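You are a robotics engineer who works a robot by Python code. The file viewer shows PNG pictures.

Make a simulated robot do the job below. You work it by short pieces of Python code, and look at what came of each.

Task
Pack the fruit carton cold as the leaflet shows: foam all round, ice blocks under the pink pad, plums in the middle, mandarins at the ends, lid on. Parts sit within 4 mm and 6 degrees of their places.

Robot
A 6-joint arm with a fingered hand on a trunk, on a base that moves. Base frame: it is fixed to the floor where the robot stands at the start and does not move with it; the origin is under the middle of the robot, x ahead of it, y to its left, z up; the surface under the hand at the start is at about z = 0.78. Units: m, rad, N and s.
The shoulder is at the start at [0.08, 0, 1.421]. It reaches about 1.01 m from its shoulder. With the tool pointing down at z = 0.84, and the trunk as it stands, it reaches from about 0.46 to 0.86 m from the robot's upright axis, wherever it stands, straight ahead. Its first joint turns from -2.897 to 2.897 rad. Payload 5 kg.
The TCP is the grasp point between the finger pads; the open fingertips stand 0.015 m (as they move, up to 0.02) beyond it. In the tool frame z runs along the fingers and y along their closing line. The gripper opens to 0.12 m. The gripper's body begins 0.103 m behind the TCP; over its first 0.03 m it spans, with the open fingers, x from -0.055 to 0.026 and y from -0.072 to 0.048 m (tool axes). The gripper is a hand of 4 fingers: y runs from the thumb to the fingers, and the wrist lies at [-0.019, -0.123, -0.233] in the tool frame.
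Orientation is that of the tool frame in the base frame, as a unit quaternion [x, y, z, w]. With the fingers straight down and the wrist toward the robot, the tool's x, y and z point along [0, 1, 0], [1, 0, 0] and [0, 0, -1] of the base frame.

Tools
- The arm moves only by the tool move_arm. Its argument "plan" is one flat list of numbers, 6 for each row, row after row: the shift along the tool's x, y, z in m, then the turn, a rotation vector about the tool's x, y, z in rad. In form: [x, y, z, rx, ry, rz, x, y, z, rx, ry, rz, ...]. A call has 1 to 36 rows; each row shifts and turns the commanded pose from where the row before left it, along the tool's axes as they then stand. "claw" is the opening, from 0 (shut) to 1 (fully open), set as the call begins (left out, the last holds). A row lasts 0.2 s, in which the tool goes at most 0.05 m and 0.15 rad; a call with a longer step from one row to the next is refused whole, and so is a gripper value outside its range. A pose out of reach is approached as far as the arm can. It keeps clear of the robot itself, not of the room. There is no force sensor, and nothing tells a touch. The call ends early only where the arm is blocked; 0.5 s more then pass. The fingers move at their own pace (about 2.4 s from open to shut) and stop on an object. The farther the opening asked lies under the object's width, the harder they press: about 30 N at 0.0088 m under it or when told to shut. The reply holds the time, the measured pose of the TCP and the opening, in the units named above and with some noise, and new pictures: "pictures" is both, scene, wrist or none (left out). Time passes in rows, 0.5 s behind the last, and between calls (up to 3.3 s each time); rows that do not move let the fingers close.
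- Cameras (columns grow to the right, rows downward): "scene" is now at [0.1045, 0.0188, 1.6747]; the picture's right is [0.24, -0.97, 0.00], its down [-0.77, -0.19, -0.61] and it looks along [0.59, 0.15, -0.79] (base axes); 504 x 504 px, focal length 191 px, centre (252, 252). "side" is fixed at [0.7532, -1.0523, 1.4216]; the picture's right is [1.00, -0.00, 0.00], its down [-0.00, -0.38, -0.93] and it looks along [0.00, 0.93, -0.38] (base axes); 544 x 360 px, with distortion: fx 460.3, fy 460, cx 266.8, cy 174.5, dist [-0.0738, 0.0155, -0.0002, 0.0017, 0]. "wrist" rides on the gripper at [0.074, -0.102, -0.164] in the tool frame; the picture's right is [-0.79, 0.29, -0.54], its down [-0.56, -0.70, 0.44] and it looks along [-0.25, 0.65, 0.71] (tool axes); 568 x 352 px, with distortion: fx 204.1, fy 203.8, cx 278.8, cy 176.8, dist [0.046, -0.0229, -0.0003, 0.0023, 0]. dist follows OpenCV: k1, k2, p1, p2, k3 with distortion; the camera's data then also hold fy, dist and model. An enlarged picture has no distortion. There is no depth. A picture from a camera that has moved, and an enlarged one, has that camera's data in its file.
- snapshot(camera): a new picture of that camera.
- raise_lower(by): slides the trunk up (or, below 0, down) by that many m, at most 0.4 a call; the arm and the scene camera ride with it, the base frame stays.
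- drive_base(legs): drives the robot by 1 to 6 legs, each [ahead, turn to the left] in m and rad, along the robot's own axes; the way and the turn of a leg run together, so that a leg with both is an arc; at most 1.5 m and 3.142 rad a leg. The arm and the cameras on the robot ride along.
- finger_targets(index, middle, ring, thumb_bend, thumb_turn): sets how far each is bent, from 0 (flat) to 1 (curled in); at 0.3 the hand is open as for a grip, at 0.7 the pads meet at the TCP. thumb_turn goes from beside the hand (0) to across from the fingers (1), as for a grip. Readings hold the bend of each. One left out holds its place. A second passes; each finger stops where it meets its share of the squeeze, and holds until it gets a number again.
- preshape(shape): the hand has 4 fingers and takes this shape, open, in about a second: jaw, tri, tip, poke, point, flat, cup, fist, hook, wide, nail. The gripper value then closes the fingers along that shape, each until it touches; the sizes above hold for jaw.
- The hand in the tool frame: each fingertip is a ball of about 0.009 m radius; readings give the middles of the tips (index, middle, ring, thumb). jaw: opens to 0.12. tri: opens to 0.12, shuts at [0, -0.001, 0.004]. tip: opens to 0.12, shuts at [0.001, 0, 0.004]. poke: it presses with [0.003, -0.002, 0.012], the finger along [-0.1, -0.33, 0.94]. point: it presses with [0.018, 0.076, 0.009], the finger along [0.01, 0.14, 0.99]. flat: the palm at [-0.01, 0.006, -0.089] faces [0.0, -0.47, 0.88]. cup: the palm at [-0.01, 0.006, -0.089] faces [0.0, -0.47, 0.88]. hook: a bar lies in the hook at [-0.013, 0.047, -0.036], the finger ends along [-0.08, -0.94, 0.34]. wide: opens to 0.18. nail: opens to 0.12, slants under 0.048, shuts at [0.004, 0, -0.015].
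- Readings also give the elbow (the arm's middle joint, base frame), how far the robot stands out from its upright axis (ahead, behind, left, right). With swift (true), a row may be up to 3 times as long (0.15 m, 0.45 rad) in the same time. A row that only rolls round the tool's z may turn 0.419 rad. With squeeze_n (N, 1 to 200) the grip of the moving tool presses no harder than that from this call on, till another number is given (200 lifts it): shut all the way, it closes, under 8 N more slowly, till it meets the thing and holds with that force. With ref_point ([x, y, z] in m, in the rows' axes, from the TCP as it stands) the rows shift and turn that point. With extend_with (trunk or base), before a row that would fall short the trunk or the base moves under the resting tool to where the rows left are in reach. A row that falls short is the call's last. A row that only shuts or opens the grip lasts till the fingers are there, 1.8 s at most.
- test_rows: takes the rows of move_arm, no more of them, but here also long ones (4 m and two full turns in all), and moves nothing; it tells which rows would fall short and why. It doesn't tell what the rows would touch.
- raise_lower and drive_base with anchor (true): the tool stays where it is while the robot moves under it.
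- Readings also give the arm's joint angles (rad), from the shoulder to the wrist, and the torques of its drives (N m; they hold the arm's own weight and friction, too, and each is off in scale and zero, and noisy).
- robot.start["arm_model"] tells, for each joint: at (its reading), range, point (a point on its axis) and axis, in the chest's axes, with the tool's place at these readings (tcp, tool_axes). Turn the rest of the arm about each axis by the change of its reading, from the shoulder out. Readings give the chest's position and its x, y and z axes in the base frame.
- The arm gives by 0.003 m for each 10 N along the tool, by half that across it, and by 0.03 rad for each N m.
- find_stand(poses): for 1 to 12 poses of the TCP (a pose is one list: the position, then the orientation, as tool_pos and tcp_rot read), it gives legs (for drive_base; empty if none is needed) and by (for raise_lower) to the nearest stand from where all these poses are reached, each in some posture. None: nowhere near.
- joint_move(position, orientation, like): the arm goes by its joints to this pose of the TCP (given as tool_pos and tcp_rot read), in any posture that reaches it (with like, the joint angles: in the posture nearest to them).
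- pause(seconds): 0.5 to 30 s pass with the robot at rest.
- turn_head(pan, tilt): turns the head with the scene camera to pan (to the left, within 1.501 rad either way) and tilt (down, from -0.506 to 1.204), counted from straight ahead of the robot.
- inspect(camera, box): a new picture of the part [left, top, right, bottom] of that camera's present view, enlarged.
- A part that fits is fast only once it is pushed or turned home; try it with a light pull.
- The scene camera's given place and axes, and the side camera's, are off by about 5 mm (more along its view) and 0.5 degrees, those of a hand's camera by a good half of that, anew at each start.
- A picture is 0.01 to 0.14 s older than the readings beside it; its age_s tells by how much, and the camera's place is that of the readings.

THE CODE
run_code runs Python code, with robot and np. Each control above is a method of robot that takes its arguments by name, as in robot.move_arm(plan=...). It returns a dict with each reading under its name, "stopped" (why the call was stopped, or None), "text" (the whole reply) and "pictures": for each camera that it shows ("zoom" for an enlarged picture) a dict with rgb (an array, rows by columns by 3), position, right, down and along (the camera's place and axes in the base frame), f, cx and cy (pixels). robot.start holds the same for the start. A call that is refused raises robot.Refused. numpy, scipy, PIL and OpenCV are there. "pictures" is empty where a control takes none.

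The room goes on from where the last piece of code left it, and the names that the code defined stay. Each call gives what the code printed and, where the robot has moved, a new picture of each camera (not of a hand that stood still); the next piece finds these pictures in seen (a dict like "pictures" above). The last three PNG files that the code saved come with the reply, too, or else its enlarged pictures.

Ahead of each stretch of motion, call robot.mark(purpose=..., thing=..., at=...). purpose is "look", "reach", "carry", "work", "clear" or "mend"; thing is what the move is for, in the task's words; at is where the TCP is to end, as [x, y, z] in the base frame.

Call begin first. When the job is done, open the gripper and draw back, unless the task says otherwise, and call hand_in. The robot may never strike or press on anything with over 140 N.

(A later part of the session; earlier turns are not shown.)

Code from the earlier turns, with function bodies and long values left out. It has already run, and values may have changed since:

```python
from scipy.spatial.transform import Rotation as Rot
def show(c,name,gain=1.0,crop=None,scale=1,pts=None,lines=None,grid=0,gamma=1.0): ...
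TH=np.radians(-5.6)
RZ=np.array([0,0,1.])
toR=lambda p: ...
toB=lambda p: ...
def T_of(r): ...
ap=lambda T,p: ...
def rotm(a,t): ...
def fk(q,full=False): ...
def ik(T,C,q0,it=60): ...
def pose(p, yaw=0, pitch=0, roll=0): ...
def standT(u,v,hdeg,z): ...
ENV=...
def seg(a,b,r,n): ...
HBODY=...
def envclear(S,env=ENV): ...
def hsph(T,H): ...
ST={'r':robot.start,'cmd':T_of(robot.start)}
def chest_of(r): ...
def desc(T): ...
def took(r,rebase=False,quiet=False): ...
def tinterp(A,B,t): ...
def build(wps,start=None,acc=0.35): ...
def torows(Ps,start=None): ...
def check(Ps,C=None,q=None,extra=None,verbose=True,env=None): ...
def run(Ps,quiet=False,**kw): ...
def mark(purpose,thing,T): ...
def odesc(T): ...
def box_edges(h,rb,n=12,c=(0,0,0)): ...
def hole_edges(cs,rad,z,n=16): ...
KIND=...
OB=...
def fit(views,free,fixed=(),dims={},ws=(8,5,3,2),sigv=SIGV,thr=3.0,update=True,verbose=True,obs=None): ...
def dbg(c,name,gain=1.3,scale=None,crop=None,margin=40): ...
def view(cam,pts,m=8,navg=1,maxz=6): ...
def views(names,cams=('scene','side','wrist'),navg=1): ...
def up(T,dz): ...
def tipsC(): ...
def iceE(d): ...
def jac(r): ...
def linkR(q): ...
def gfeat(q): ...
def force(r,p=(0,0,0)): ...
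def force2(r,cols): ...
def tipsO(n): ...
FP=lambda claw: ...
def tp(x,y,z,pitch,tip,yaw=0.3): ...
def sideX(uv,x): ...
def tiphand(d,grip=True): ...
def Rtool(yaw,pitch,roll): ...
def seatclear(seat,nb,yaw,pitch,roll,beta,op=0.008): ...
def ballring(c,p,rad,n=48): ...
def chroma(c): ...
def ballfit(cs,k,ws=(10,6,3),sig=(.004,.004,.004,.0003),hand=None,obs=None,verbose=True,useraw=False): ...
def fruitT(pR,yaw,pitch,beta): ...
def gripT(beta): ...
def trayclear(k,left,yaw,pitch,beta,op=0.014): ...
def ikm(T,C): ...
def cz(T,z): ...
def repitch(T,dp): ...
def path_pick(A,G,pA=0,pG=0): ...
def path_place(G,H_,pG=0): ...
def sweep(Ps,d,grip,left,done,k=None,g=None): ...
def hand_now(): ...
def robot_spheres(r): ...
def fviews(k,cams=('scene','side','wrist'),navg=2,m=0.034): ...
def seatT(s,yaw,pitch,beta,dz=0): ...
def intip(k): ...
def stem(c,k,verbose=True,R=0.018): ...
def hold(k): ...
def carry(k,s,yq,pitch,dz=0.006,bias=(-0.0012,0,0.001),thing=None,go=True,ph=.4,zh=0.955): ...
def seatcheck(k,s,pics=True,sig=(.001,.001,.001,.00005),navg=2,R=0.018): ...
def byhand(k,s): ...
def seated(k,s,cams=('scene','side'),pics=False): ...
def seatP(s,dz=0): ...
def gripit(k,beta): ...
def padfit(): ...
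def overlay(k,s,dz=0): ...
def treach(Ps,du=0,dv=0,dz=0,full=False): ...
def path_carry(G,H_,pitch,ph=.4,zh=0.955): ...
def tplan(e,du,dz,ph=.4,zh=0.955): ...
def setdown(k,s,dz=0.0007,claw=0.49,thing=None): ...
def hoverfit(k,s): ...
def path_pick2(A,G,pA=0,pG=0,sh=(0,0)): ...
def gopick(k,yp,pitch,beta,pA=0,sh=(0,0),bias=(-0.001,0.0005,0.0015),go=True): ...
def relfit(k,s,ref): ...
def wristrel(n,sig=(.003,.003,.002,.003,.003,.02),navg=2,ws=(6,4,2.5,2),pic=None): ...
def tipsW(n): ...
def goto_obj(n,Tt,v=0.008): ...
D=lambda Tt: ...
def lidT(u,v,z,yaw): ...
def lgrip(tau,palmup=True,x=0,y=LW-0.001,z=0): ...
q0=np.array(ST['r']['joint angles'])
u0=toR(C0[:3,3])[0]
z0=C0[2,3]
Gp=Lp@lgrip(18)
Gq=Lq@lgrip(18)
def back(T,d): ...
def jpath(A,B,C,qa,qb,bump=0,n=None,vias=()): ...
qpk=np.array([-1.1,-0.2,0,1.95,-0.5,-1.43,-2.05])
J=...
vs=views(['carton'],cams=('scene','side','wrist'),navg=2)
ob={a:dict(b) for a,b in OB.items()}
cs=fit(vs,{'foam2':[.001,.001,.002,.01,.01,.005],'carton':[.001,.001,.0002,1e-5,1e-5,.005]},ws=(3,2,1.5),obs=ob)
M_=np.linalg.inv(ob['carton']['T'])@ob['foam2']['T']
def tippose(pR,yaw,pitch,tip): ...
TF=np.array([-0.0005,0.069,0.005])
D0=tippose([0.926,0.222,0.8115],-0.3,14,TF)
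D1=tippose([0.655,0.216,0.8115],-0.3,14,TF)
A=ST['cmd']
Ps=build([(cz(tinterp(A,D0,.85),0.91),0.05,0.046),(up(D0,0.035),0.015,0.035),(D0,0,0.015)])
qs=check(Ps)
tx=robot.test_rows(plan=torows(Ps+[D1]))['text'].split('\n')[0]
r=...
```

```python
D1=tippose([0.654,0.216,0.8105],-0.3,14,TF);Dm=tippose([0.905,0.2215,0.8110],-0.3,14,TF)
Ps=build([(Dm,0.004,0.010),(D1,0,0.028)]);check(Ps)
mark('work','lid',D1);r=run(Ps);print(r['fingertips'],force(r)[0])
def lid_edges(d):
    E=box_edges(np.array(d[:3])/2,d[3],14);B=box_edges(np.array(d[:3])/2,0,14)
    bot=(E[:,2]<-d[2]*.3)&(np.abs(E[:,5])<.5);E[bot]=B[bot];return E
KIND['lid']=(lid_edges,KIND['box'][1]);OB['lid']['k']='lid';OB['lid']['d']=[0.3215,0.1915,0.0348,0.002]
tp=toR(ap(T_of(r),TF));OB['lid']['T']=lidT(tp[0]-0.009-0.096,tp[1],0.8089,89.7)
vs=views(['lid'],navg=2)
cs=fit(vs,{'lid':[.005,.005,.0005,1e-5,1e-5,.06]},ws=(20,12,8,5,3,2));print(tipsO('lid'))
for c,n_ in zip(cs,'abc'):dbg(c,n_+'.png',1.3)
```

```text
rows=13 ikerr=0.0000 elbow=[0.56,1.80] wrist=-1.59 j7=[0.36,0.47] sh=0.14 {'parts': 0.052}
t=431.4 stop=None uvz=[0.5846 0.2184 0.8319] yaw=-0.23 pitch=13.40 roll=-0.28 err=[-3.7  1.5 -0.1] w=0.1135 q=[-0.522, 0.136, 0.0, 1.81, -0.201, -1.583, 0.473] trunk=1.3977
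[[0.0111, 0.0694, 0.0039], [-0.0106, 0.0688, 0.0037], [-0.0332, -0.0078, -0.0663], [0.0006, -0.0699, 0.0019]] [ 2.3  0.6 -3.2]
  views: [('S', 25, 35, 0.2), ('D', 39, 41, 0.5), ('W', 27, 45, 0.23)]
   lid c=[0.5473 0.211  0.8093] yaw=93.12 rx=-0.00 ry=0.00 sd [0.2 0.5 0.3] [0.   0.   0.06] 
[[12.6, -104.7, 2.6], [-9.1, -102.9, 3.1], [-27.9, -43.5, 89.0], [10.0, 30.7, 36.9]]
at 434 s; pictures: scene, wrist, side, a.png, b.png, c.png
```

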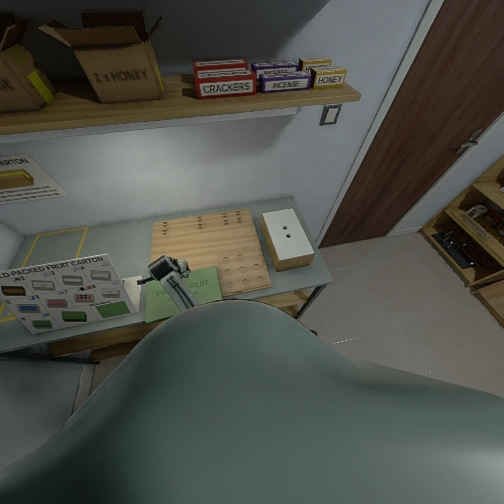

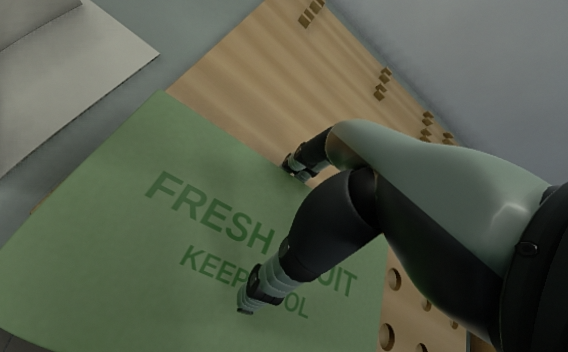

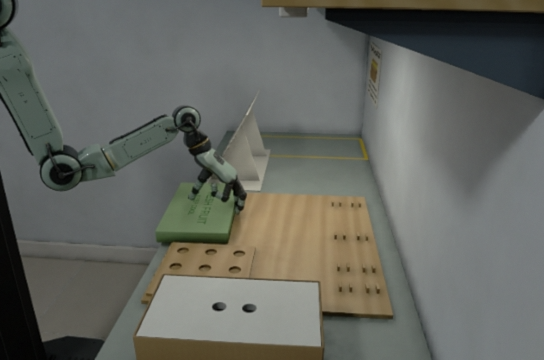

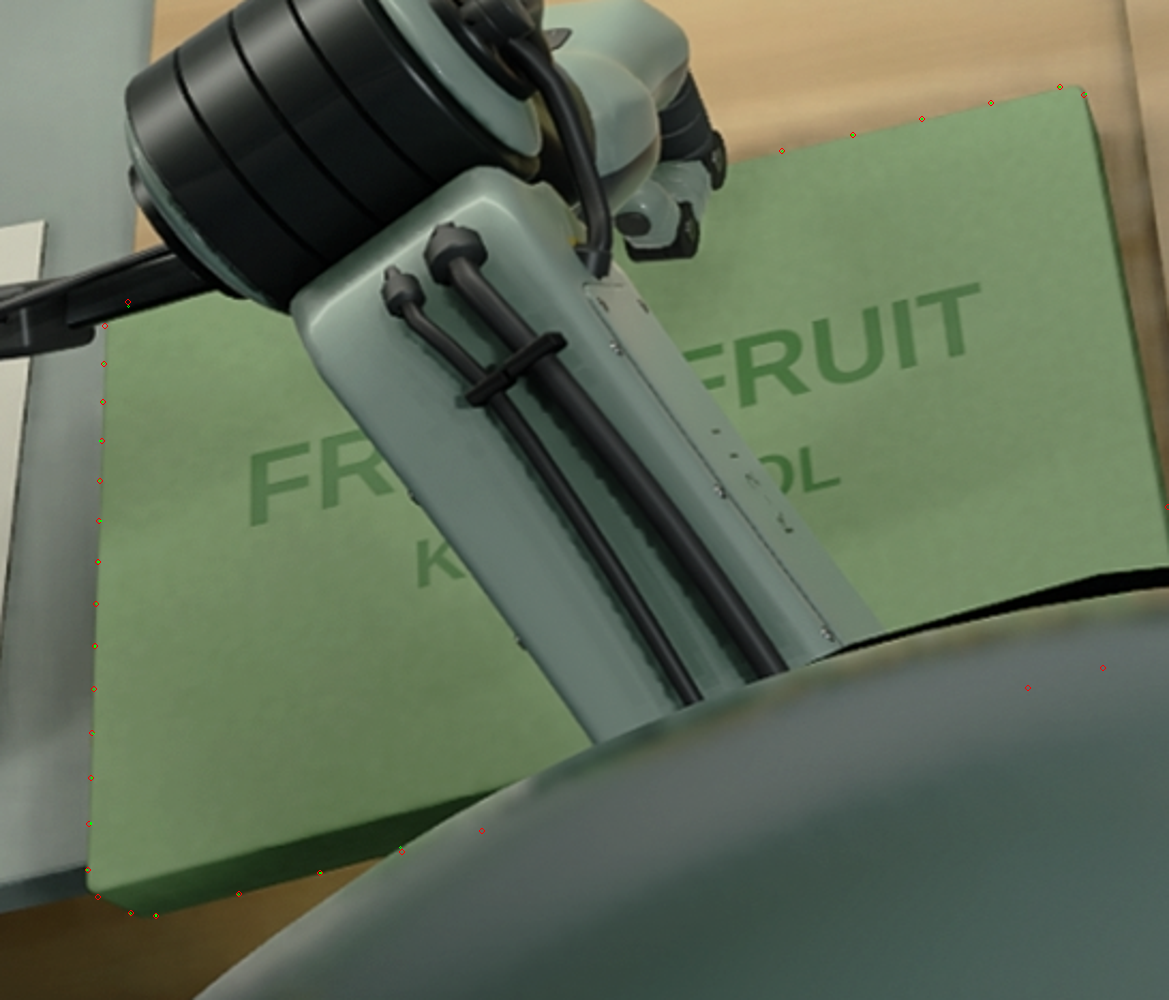

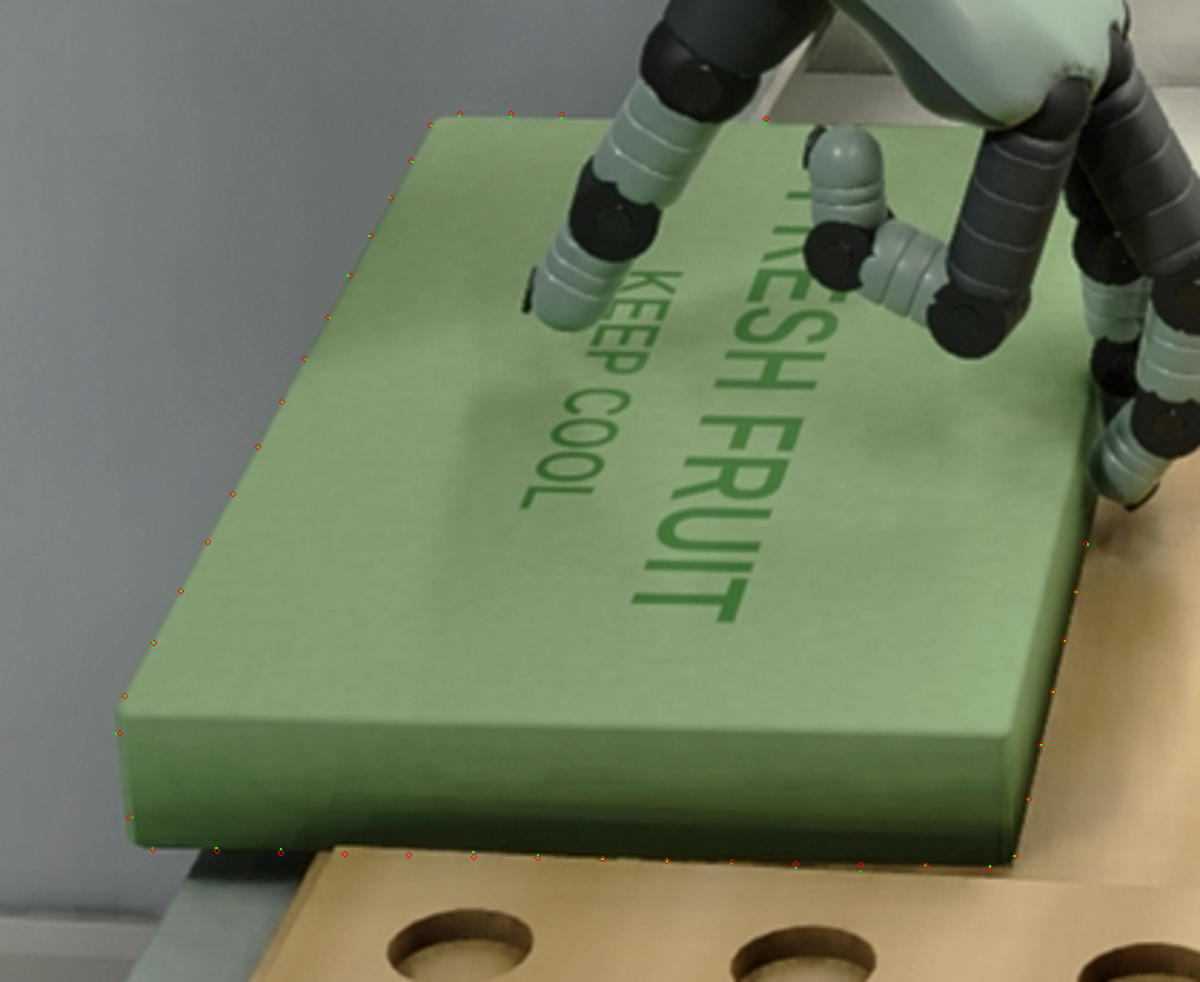

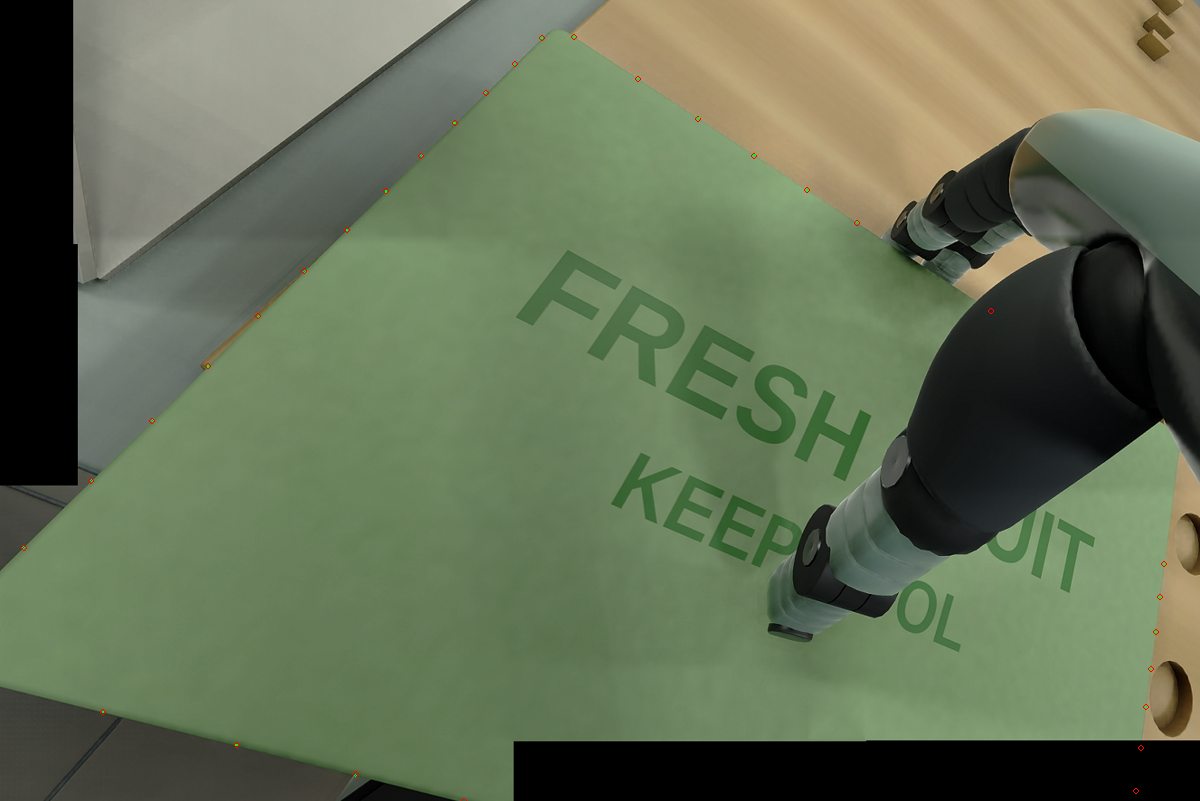

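```python
def trihand(d):
    e=d-0.070;S=[];yt=-d/2
    for x,xm in((.011,.008),(-.011,-.014)):
        I=np.array([x,d/2,.005]);ID=I+[0,.010-.1*e,-.019];IP=I+[0,.024-.2*e,-.045];IM=np.array([xm,.031,-.092])
        S+=seg(I,ID,.011,3)+seg(ID,IP,.011,5)+seg(IP,IM,.0115,6)
    Tt=np.array([0,yt,.003]);TI=Tt+[0,-.009+.2*e,-.0265];TM=np.array([0,-.049-.08*e,-.062]);TB=np.array([-.004,-.036,-.11])
    S+=seg(Tt,TI,.011,4)+seg(TI,TM,.0112,5)+seg(TM,TB,.0145,4)
    S+=seg([-.034,.021,-.040],[-.033,-.008,-.055],.0098,4)+seg([-.034,.021,-.040],[-.036,.028,-.09],.0108,5)
    return np.array(S)
def lidenv():
    L=OB['lid']['T'];Rr=rotm(RZ,-TH)@L[:3,:3];E={k_:v for k_,v in ENV.items() if k_!='parts'}
    E['board']=([0.77,0.0985,0.7855],[0.27,0.2915,0.006],np.eye(3));E['tray']=([0.6185,-0.0725,0.7955],[0.1085,0.1075,0.004],np.eye(3));E['clips']=([0.98,0.0985,0.80],[0.06,0.2915,0.012],np.eye(3))
    E['lid']=(toR(L[:3,3]),list(np.array(OB['lid']['d'][:3])/2),Rr);return E
def dense(Ps,A=None):
    P=[ST['cmd'] if A is None else A]+list(Ps);return [tinterp(a,b,t) for a,b in zip(P[:-1],P[1:]) for t in(.5,1)]
TAU=20;GL=lgrip(TAU,True,0,0.0959,0.0022);Gp=OB['lid']['T']@GL;Pre=back(Gp,0.04)
A=ST['cmd'];C=chest_of(ST['r']);A1=up(A,0.035);A1[:3,3]+=toB([0.008,0,0]);A2=up(A1,0.05);A2[:3,3]+=toB([-0.03,0,0])
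Pre2=up(back(Gp,0.055),0.05)
J,qb=jpath(A2,Pre2,C,np.array(ST['r']['joint angles']),qpk,bump=0.05,n=8)
Ps=build([(A1,0.015,0.03),(A2,0.02,0.046)]+[(T,0.05,0.046) for T in J[:-1]]+[(Pre2,0.025,0.046),(Pre,0,0.03)])
qs=check(dense(Ps)[2:],extra=trihand(0.139),env=lidenv());print(len(Ps),robot.test_rows(plan=torows(Ps[:36]))['text'].split('\n')[0])
for T in Ps[::3]:print(desc(T))
```

```text
rows=56 ikerr=0.0000 elbow=[1.84,2.27] wrist=-1.91 j7=[-2.04,0.45] sh=-0.36 {'table': 0.042, 'board': 0.031, 'lid': 0.005}
29 every row is in reach
uvz=[0.5907 0.2168 0.8427] yaw=-0.30 pitch=14.00 roll=-0.00
uvz=[0.5557 0.2169 0.9171] yaw=4.71 pitch=14.01 roll=-2.62
uvz=[0.5177 0.2154 0.9181] yaw=23.66 pitch=16.03 roll=-12.41
uvz=[0.4869 0.2093 0.9202] yaw=42.23 pitch=20.97 roll=-21.39
uvz=[0.4633 0.2017 0.9211] yaw=60.42 pitch=28.41 roll=-28.85
uvz=[0.4458 0.1956 0.9189] yaw=78.73 pitch=37.75 roll=-34.13
uvz=[0.4322 0.1928 0.9125] yaw=98.42 pitch=48.30 roll=-36.09
uvz=[0.42   0.1942 0.9019] yaw=122.50 pitch=59.05 roll=-32.11
uvz=[0.4071 0.1994 0.8881] yaw=157.92 pitch=67.85 roll=-15.65
uvz=[0.4116 0.2036 0.8348] yaw=-176.88 pitch=70.00 roll=0.00
at 436 s; pictures: scene, wrist, side
```

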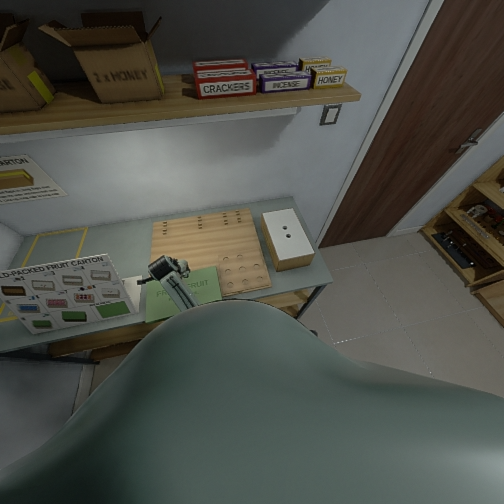

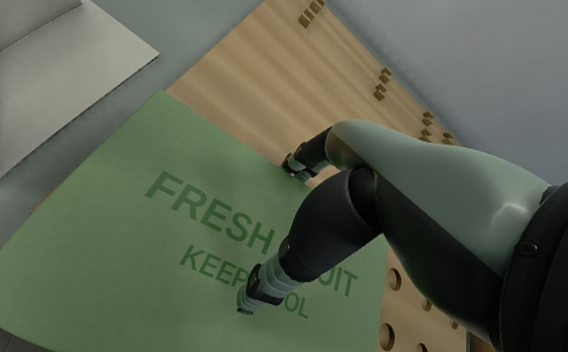

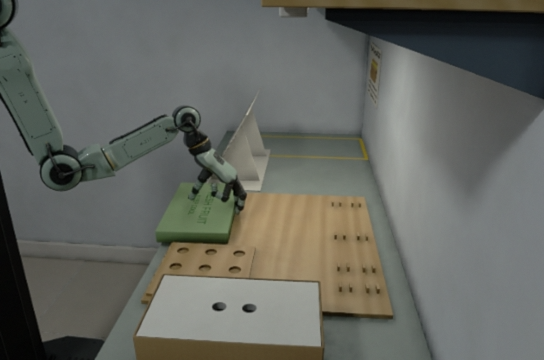

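```python
E=lidenv();cl=[envclear(np.r_[hsph(T,HBODY),hsph(T,trihand(0.139))],E)['lid'] for T in Ps];print(np.round(cl,3))
if min(cl[3:])>0.015:
    mark('reach','lid',Gp);r=run(Ps);print(r['fingertips'])
    vs=views(['lid'],navg=2)
    cs=fit(vs,{'lid':[.002,.002,.0005,1e-5,1e-5,.02]},dims={'lid':[.001,.001,.001,.0005]},ws=(8,5,3,2));print(tipsO('lid'))
    for c,n_ in zip(cs[1:],'bc'):dbg(c,n_+'.png',1.3)
```

```text
[0.002 0.014 0.042 0.057 0.056 0.055 0.054 0.053 0.051 0.05  0.047 0.045 0.042 0.038 0.035 0.03  0.028 0.027 0.027 0.026 0.028 0.032 0.038 0.044 0.051 0.057
 0.054 0.053 0.053]
t=442.6 stop=None uvz=[0.4112 0.2029 0.8265] yaw=-175.96 pitch=70.31 roll=0.89 err=[-2.9 -0.8  1.3] w=0.1135 q=[-1.229, -0.354, 0.0, 2.089, -0.531, -1.494, -2.004] trunk=1.3977
[[0.0111, 0.0694, 0.0039], [-0.0106, 0.0688, 0.0037], [-0.0332, -0.0078, -0.0663], [0.0006, -0.0699, 0.0019]]
  views: [('S', 33, 48, 0.2), ('D', 58, 60, 0.1), ('W', 54, 54, 0.11)]
   lid c=[0.5473 0.2099 0.8096] yaw=92.97 rx=0.00 ry=0.00 sd [0.2 0.5 0.3] [0.   0.   0.05] [0.3219 0.192  0.0333 0.0019]
[[-11.5, 156.0, -49.7], [10.2, 156.1, -49.2], [33.2, 196.3, 46.4], [-0.1, 111.0, 82.1]]
at 445 s; pictures: scene, wrist, side, b.png, c.png
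```

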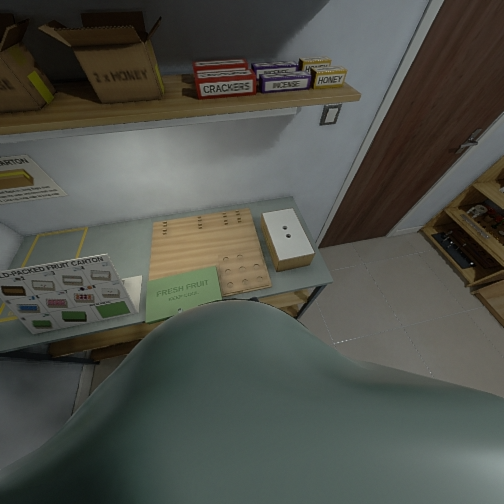

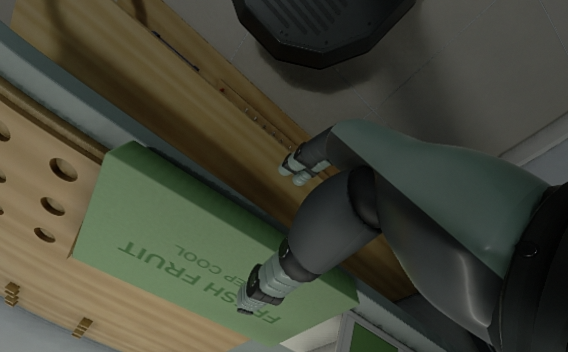

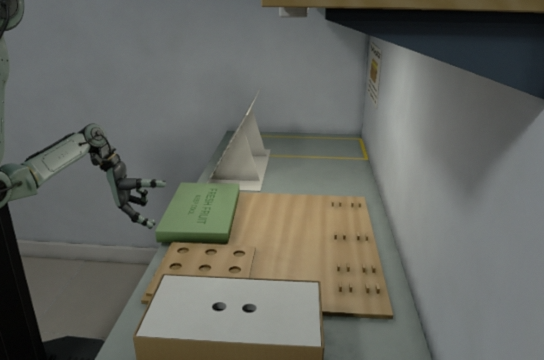

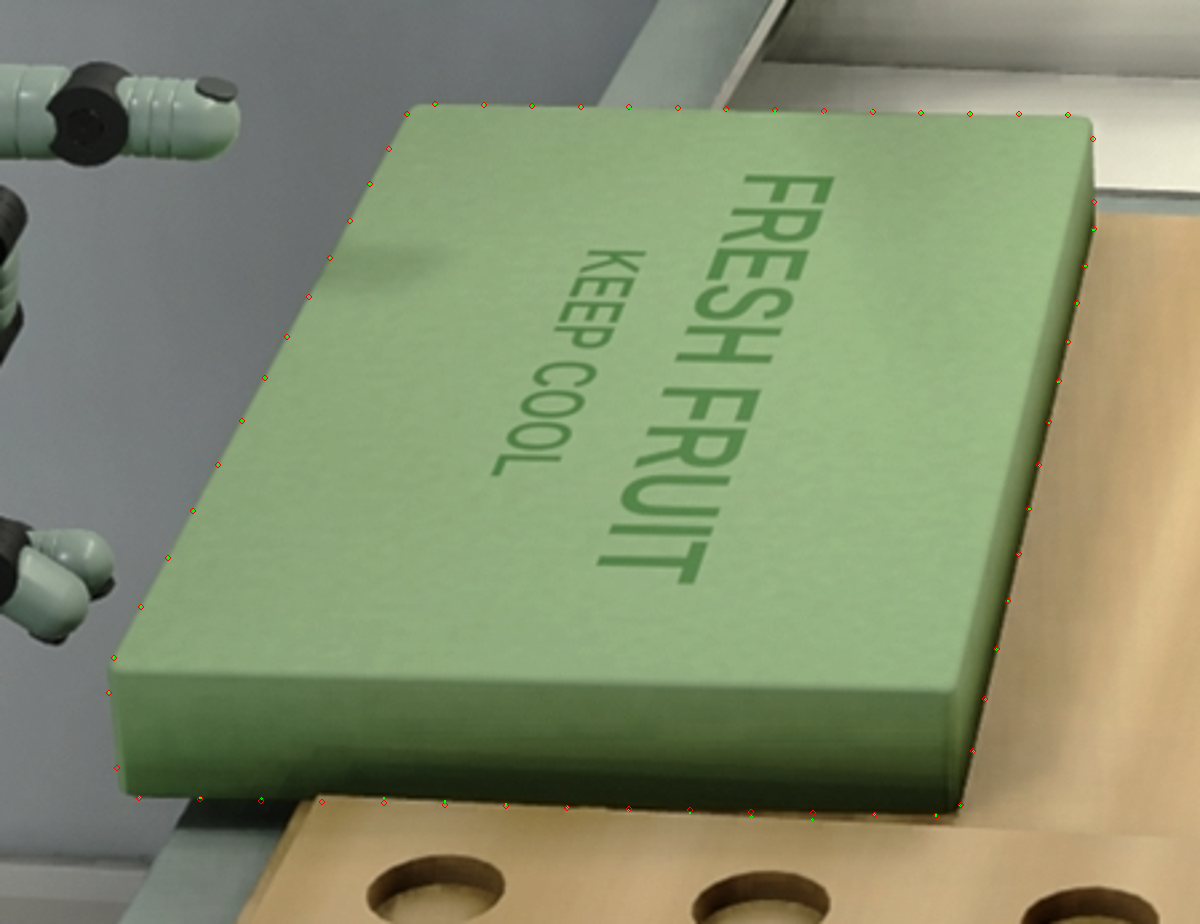

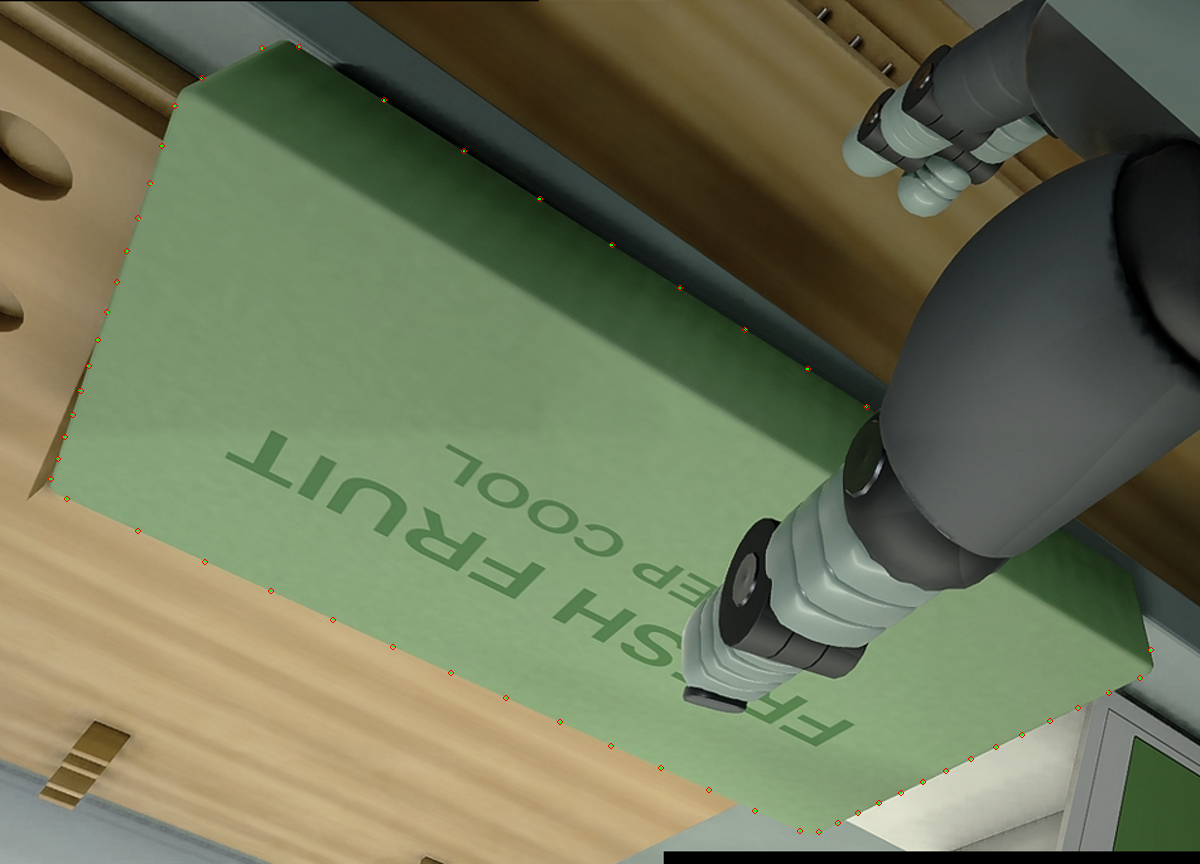

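```python
OB['lid']['d']=[0.322,0.1918,0.034,0.002];OB['lid']['T'][2,3]=0.8092
def handto(Tt,use=1.0):
    """command so that the measured pose comes to Tt"""
    return Tt@np.linalg.inv(T_of(ST['r']))@ST['cmd']
M=wristrel('lid',sig=(.002,.002,.002,.005,.005,.01),navg=3);print('wrist says tips',[(ap(np.linalg.inv(M),f)*1000).round(1) for f in np.array(ST['r']['fingertips'])],'readings',tipsO('lid'))
Gp=OB['lid']['T']@GL
r=run(build([(handto(back(Gp,0.026)),0,0.006)])+[handto(back(Gp,0.026))]*3,claw=0.42);print(r['fingertips'])
pts=[ap(T_of(r),[a,b,c_]) for a in(-.03,.03) for b in(-.06,.06) for c_ in(-.05,.04)]
c=view('side',pts,navg=3);show(c,'a.png',1.3,scale=2,pts=np.vstack([ballring(c,ap(T_of(r),f),.009)[0] for f in r['fingertips']]))
c=view('wrist',[ap(T_of(r),[a,b,c_]) for a in(-.03,.03) for b in(-.05,.05) for c_ in(-.01,.04)],navg=3);show(c,'b.png',1.5,scale=1.3,pts=np.vstack([ballring(c,ap(T_of(r),f),.009)[0] for f in r['fingertips']]))
```

```text
wrist says tips [array([-10.6, 156.6, -48.9]), array([ 11.1, 156.7, -48.4]), array([ 34. , 197.1,  47.1]), array([  0.9, 111.8,  82.9])] readings [[-11.5, 156.0, -49.3], [10.2, 156.1, -48.8], [33.2, 196.3, 46.8], [-0.1, 111.0, 82.5]]
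t=450.7 stop=None uvz=[0.4273 0.2043 0.8183] yaw=-176.09 pitch=70.01 roll=0.70 err=[-2.7 -0.2 -0.7] w=0.05 q=[-1.168, -0.337, 0.0, 2.058, -0.515, -1.456, -2.051] trunk=1.3977
[[0.0116, 0.0329, 0.0057], [-0.0114, 0.0344, 0.0034], [-0.0327, -0.0096, -0.0665], [-0.0001, -0.0339, 0.003]]
at 451 s; pictures: scene, wrist, side, a.png, b.png
```

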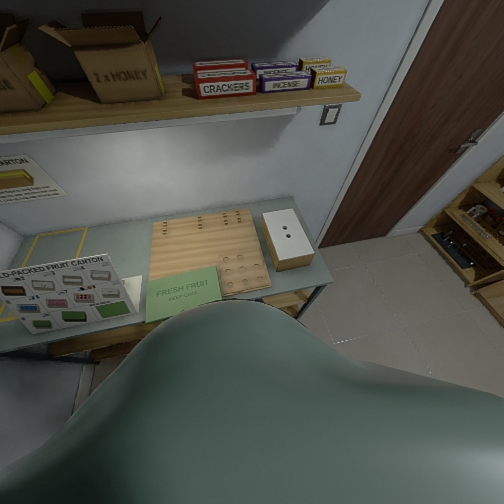

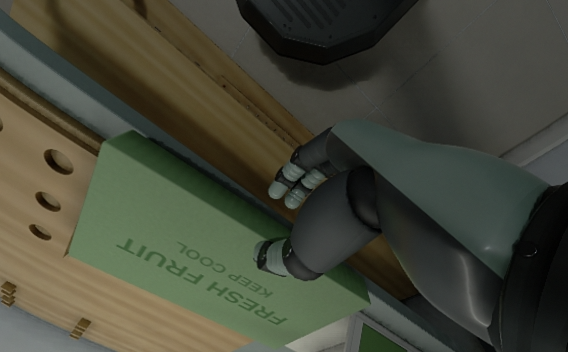

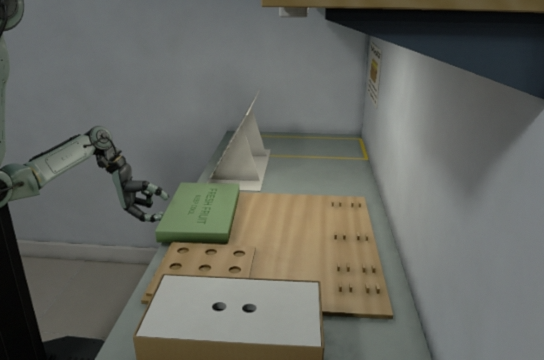

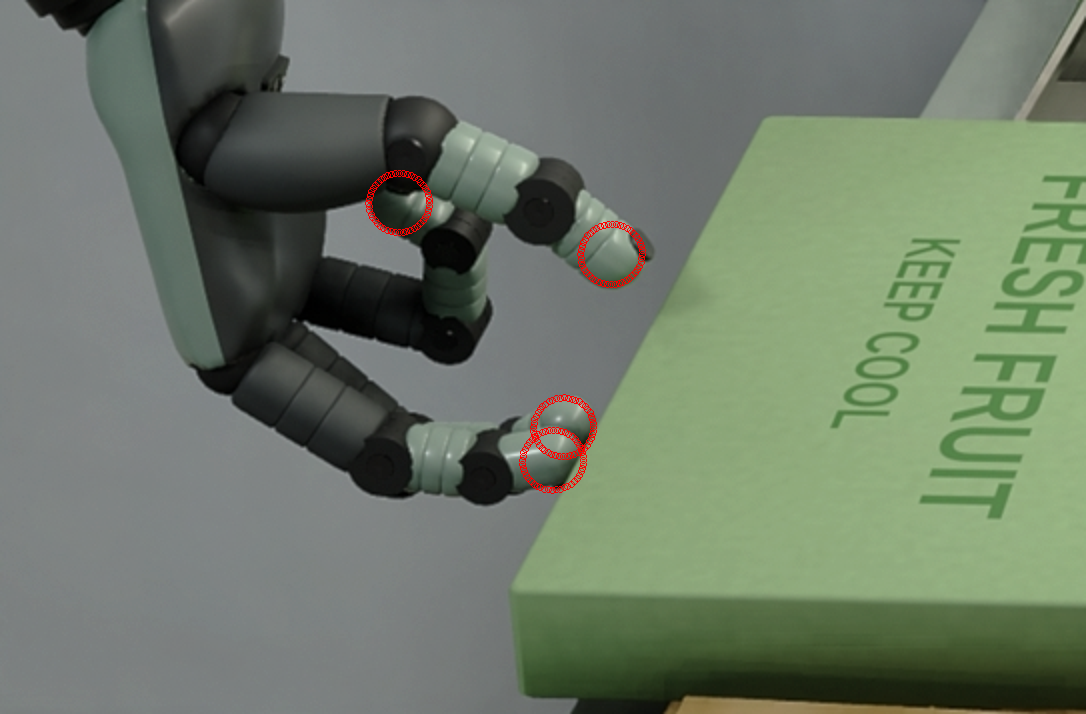

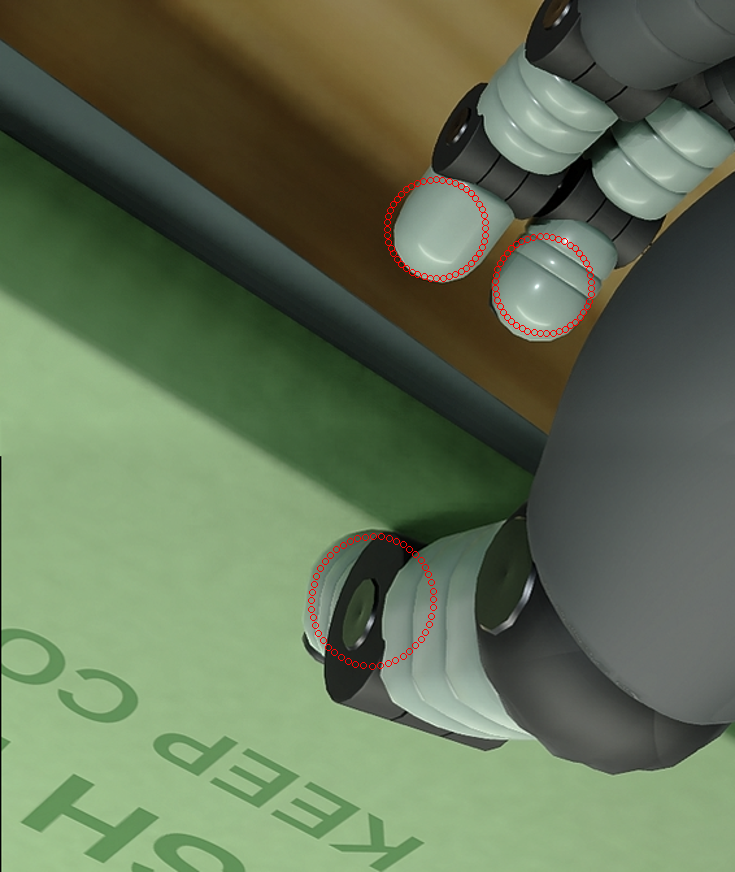

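```python
GL=lgrip(TAU,True,0,0.0951,0.0029)
def lidW(navg=3,sig=(.002,.002,.002,.01,.01,.01),pic=None,ws=(6,4,2.5,2)):
    M=wristrel('lid',sig=sig,navg=navg,pic=pic,ws=ws);e=ap(M,[0,0.0959,-0.017])*1000;D=M@GL
    print('   edge in tool',e.round(1),'rot err',np.degrees(Rot.from_matrix(D[:3,:3]).as_rotvec()).round(2),'tips in lid',[(ap(np.linalg.inv(M),f)*1000).round(1).tolist() for f in np.array(ST['r']['fingertips'])[[0,1,3]]]);return M
M=lidW(sig=(.002,.002,.002,.005,.005,.01))
T=ST['cmd']@M@GL;T[:3,3]-=T[:3,2]*0.0005
r=run(build([(T,0,0.008)]));print(force(r)[0])
M=lidW(sig=(.002,.002,.002,.005,.005,.01),pic='a.png')
```

```text
edge in tool [-0.5 16.4 31.7] rot err [-0.07  0.03  0.32] tips in lid [[-12.2, 126.0, -23.6], [10.8, 128.7, -24.3], [-0.2, 105.8, 40.1]]
t=452.0 stop=None uvz=[0.4503 0.2074 0.8118] yaw=-177.73 pitch=69.89 roll=-0.94 err=[-4.2  1.3 -0.9] w=0.0514 q=[-1.077, -0.309, 0.0, 2.021, -0.48, -1.4, -2.122] trunk=1.3977
[-0.7  0.9 -2.3]
   edge in tool [ 1.3 17.5  7.7] rot err [ 0.07  0.17 -0.12] tips in lid [[-9.3, 104.6, -31.6], [11.9, 105.1, -32.4], [1.1, 83.0, 34.2]]
at 452 s; pictures: scene, wrist, side, a.png
```

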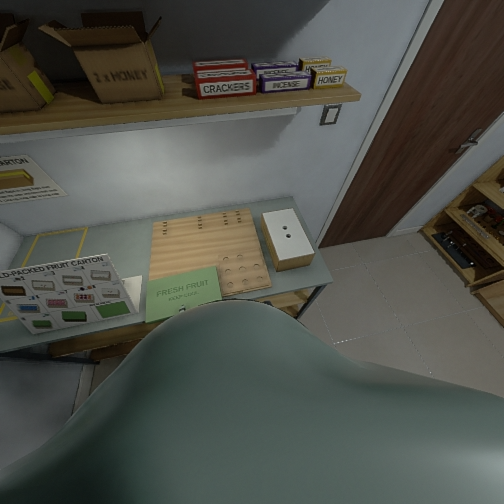

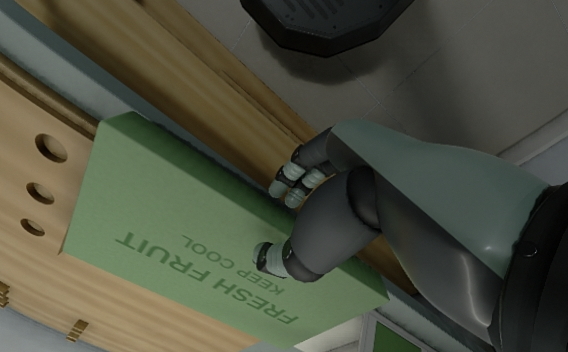

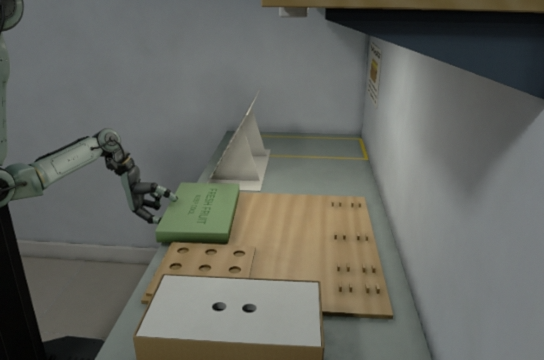

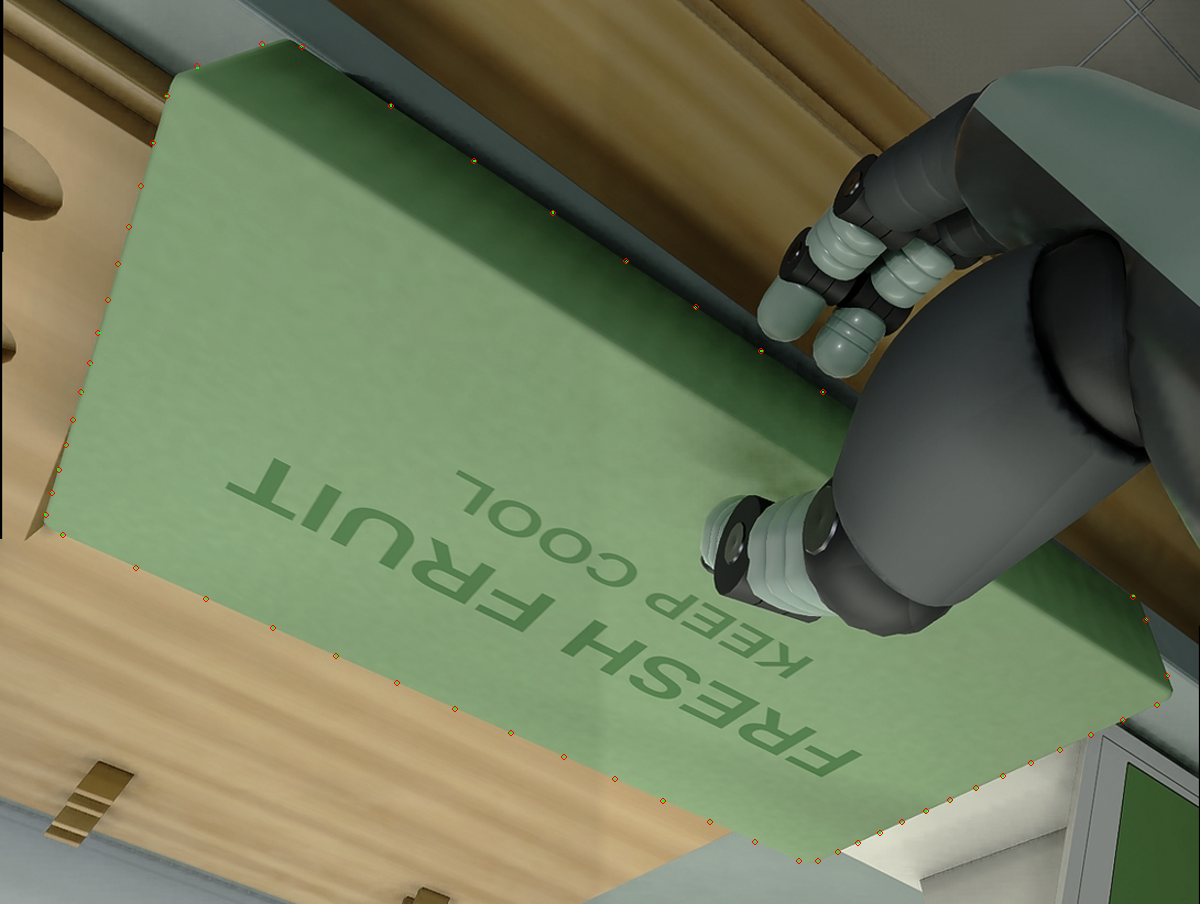

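```python
T=ST['cmd'].copy();T[:3,3]+=T[:3,:3]@np.array([0.0004,-0.0009,0.0016])
r=run([T]);M=lidW(sig=(.002,.002,.002,.005,.005,.01));print(r['fingertips'])
```

```text
t=452.5 stop=None uvz=[0.4527 0.206  0.8123] yaw=-177.73 pitch=69.89 roll=-0.94 err=[-3.7  0.1 -0.6] w=0.0514 q=[-1.068, -0.307, 0.0, 2.021, -0.478, -1.396, -2.129] trunk=1.3977
   edge in tool [ 1.  20.4  5.3] rot err [ 0.01  0.31 -0.21] tips in lid [[-9.5, 101.4, -29.8], [11.7, 102.0, -30.4], [0.7, 79.9, 36.1]]
[[0.0106, 0.0342, 0.0045], [-0.0106, 0.0351, 0.0043], [-0.0335, -0.0079, -0.0648], [0.0001, -0.035, 0.0022]]
at 453 s; pictures: scene, wrist, side, 3120_zoom.png, 3121_zoom.png, 3122_zoom.png
```

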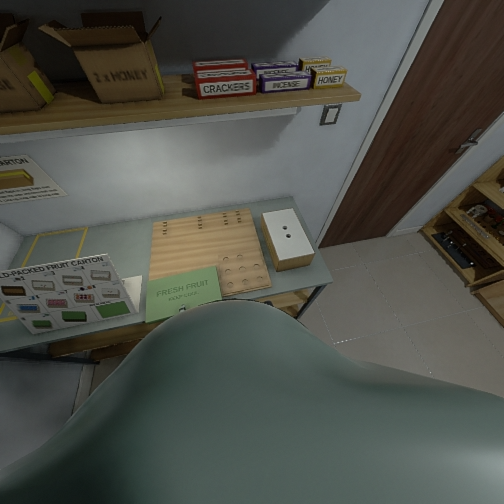

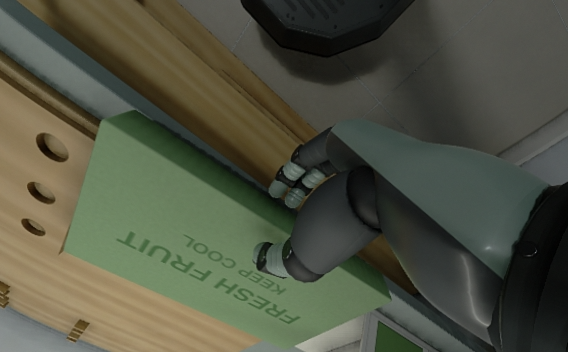

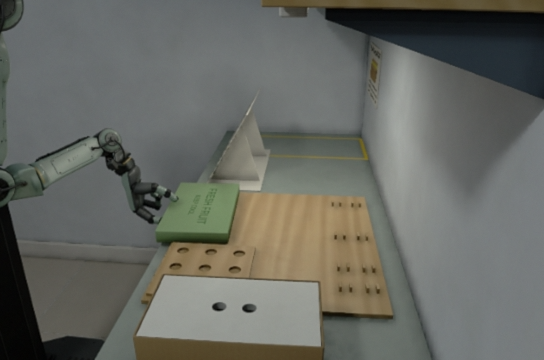

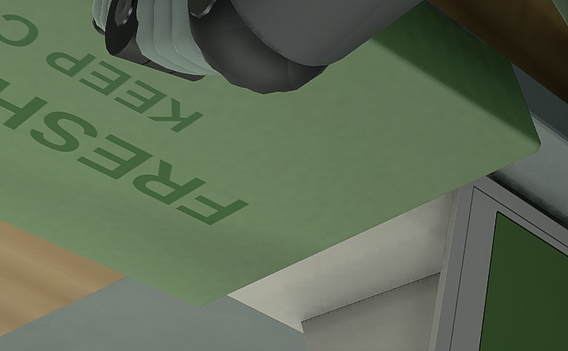

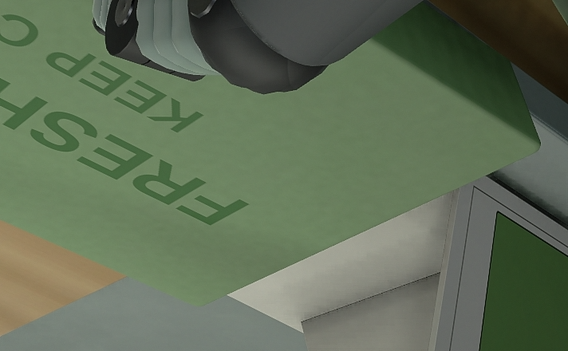

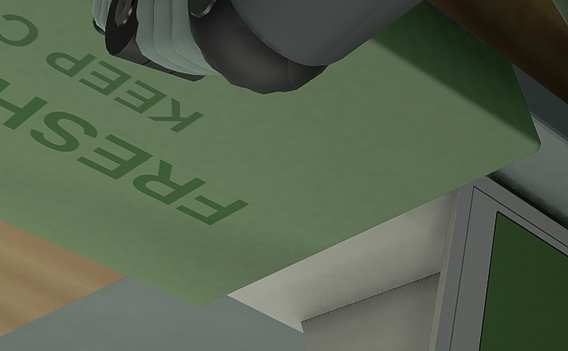

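```python
r=run([ST['cmd']],claw=0,squeeze_n=20);print(r['fingertips'],force(r)[0])
M=lidW(sig=(.003,.003,.003,.04,.04,.03),ws=(12,8,5,3,2),pic='a.png');print(odesc(T_of(r)@M))
c=view('wrist',[ap(T_of(r),[a,b,c_]) for a in(-.03,.03) for b in(-.05,.05) for c_ in(-.01,.03)],navg=3);show(c,'b.png',1.5,scale=1.3,pts=np.vstack([ballring(c,ap(T_of(r),f),.009)[0][::3] for f in r['fingertips']]))
pts=[ap(T_of(r),[a,b,c_]) for a in(-.17,.03) for b in(-.06,.06) for c_ in(-.08,.2)]
c=view('side',pts,navg=2);show(c,'c.png',1.3,scale=1.2)
```

```text
t=454.4 stop=None uvz=[0.4524 0.2061 0.8123] yaw=-177.73 pitch=69.89 roll=-0.94 err=[-3.9  0.3 -0.6] w=0.0302 q=[-1.07, -0.307, 0.0, 2.021, -0.478, -1.396, -2.129] trunk=1.3977
[[0.011, 0.0231, 0.0053], [-0.012, 0.0231, 0.0039], [-0.033, -0.0082, -0.0717], [0.0002, -0.0265, 0.003]] [-0.1  0.  -2.2]
   edge in tool [ 0.8 17.5  7.1] rot err [-0.6   0.37 -0.18] tips in lid [[-10.2, 99.4, -21.7], [12.8, 100.9, -21.1], [0.4, 85.2, 25.9]]
c=[0.5491 0.2103 0.8092] yaw=92.87 rx=0.71 ry=-0.03
at 454 s; pictures: scene, wrist, side, a.png, b.png, c.png
```

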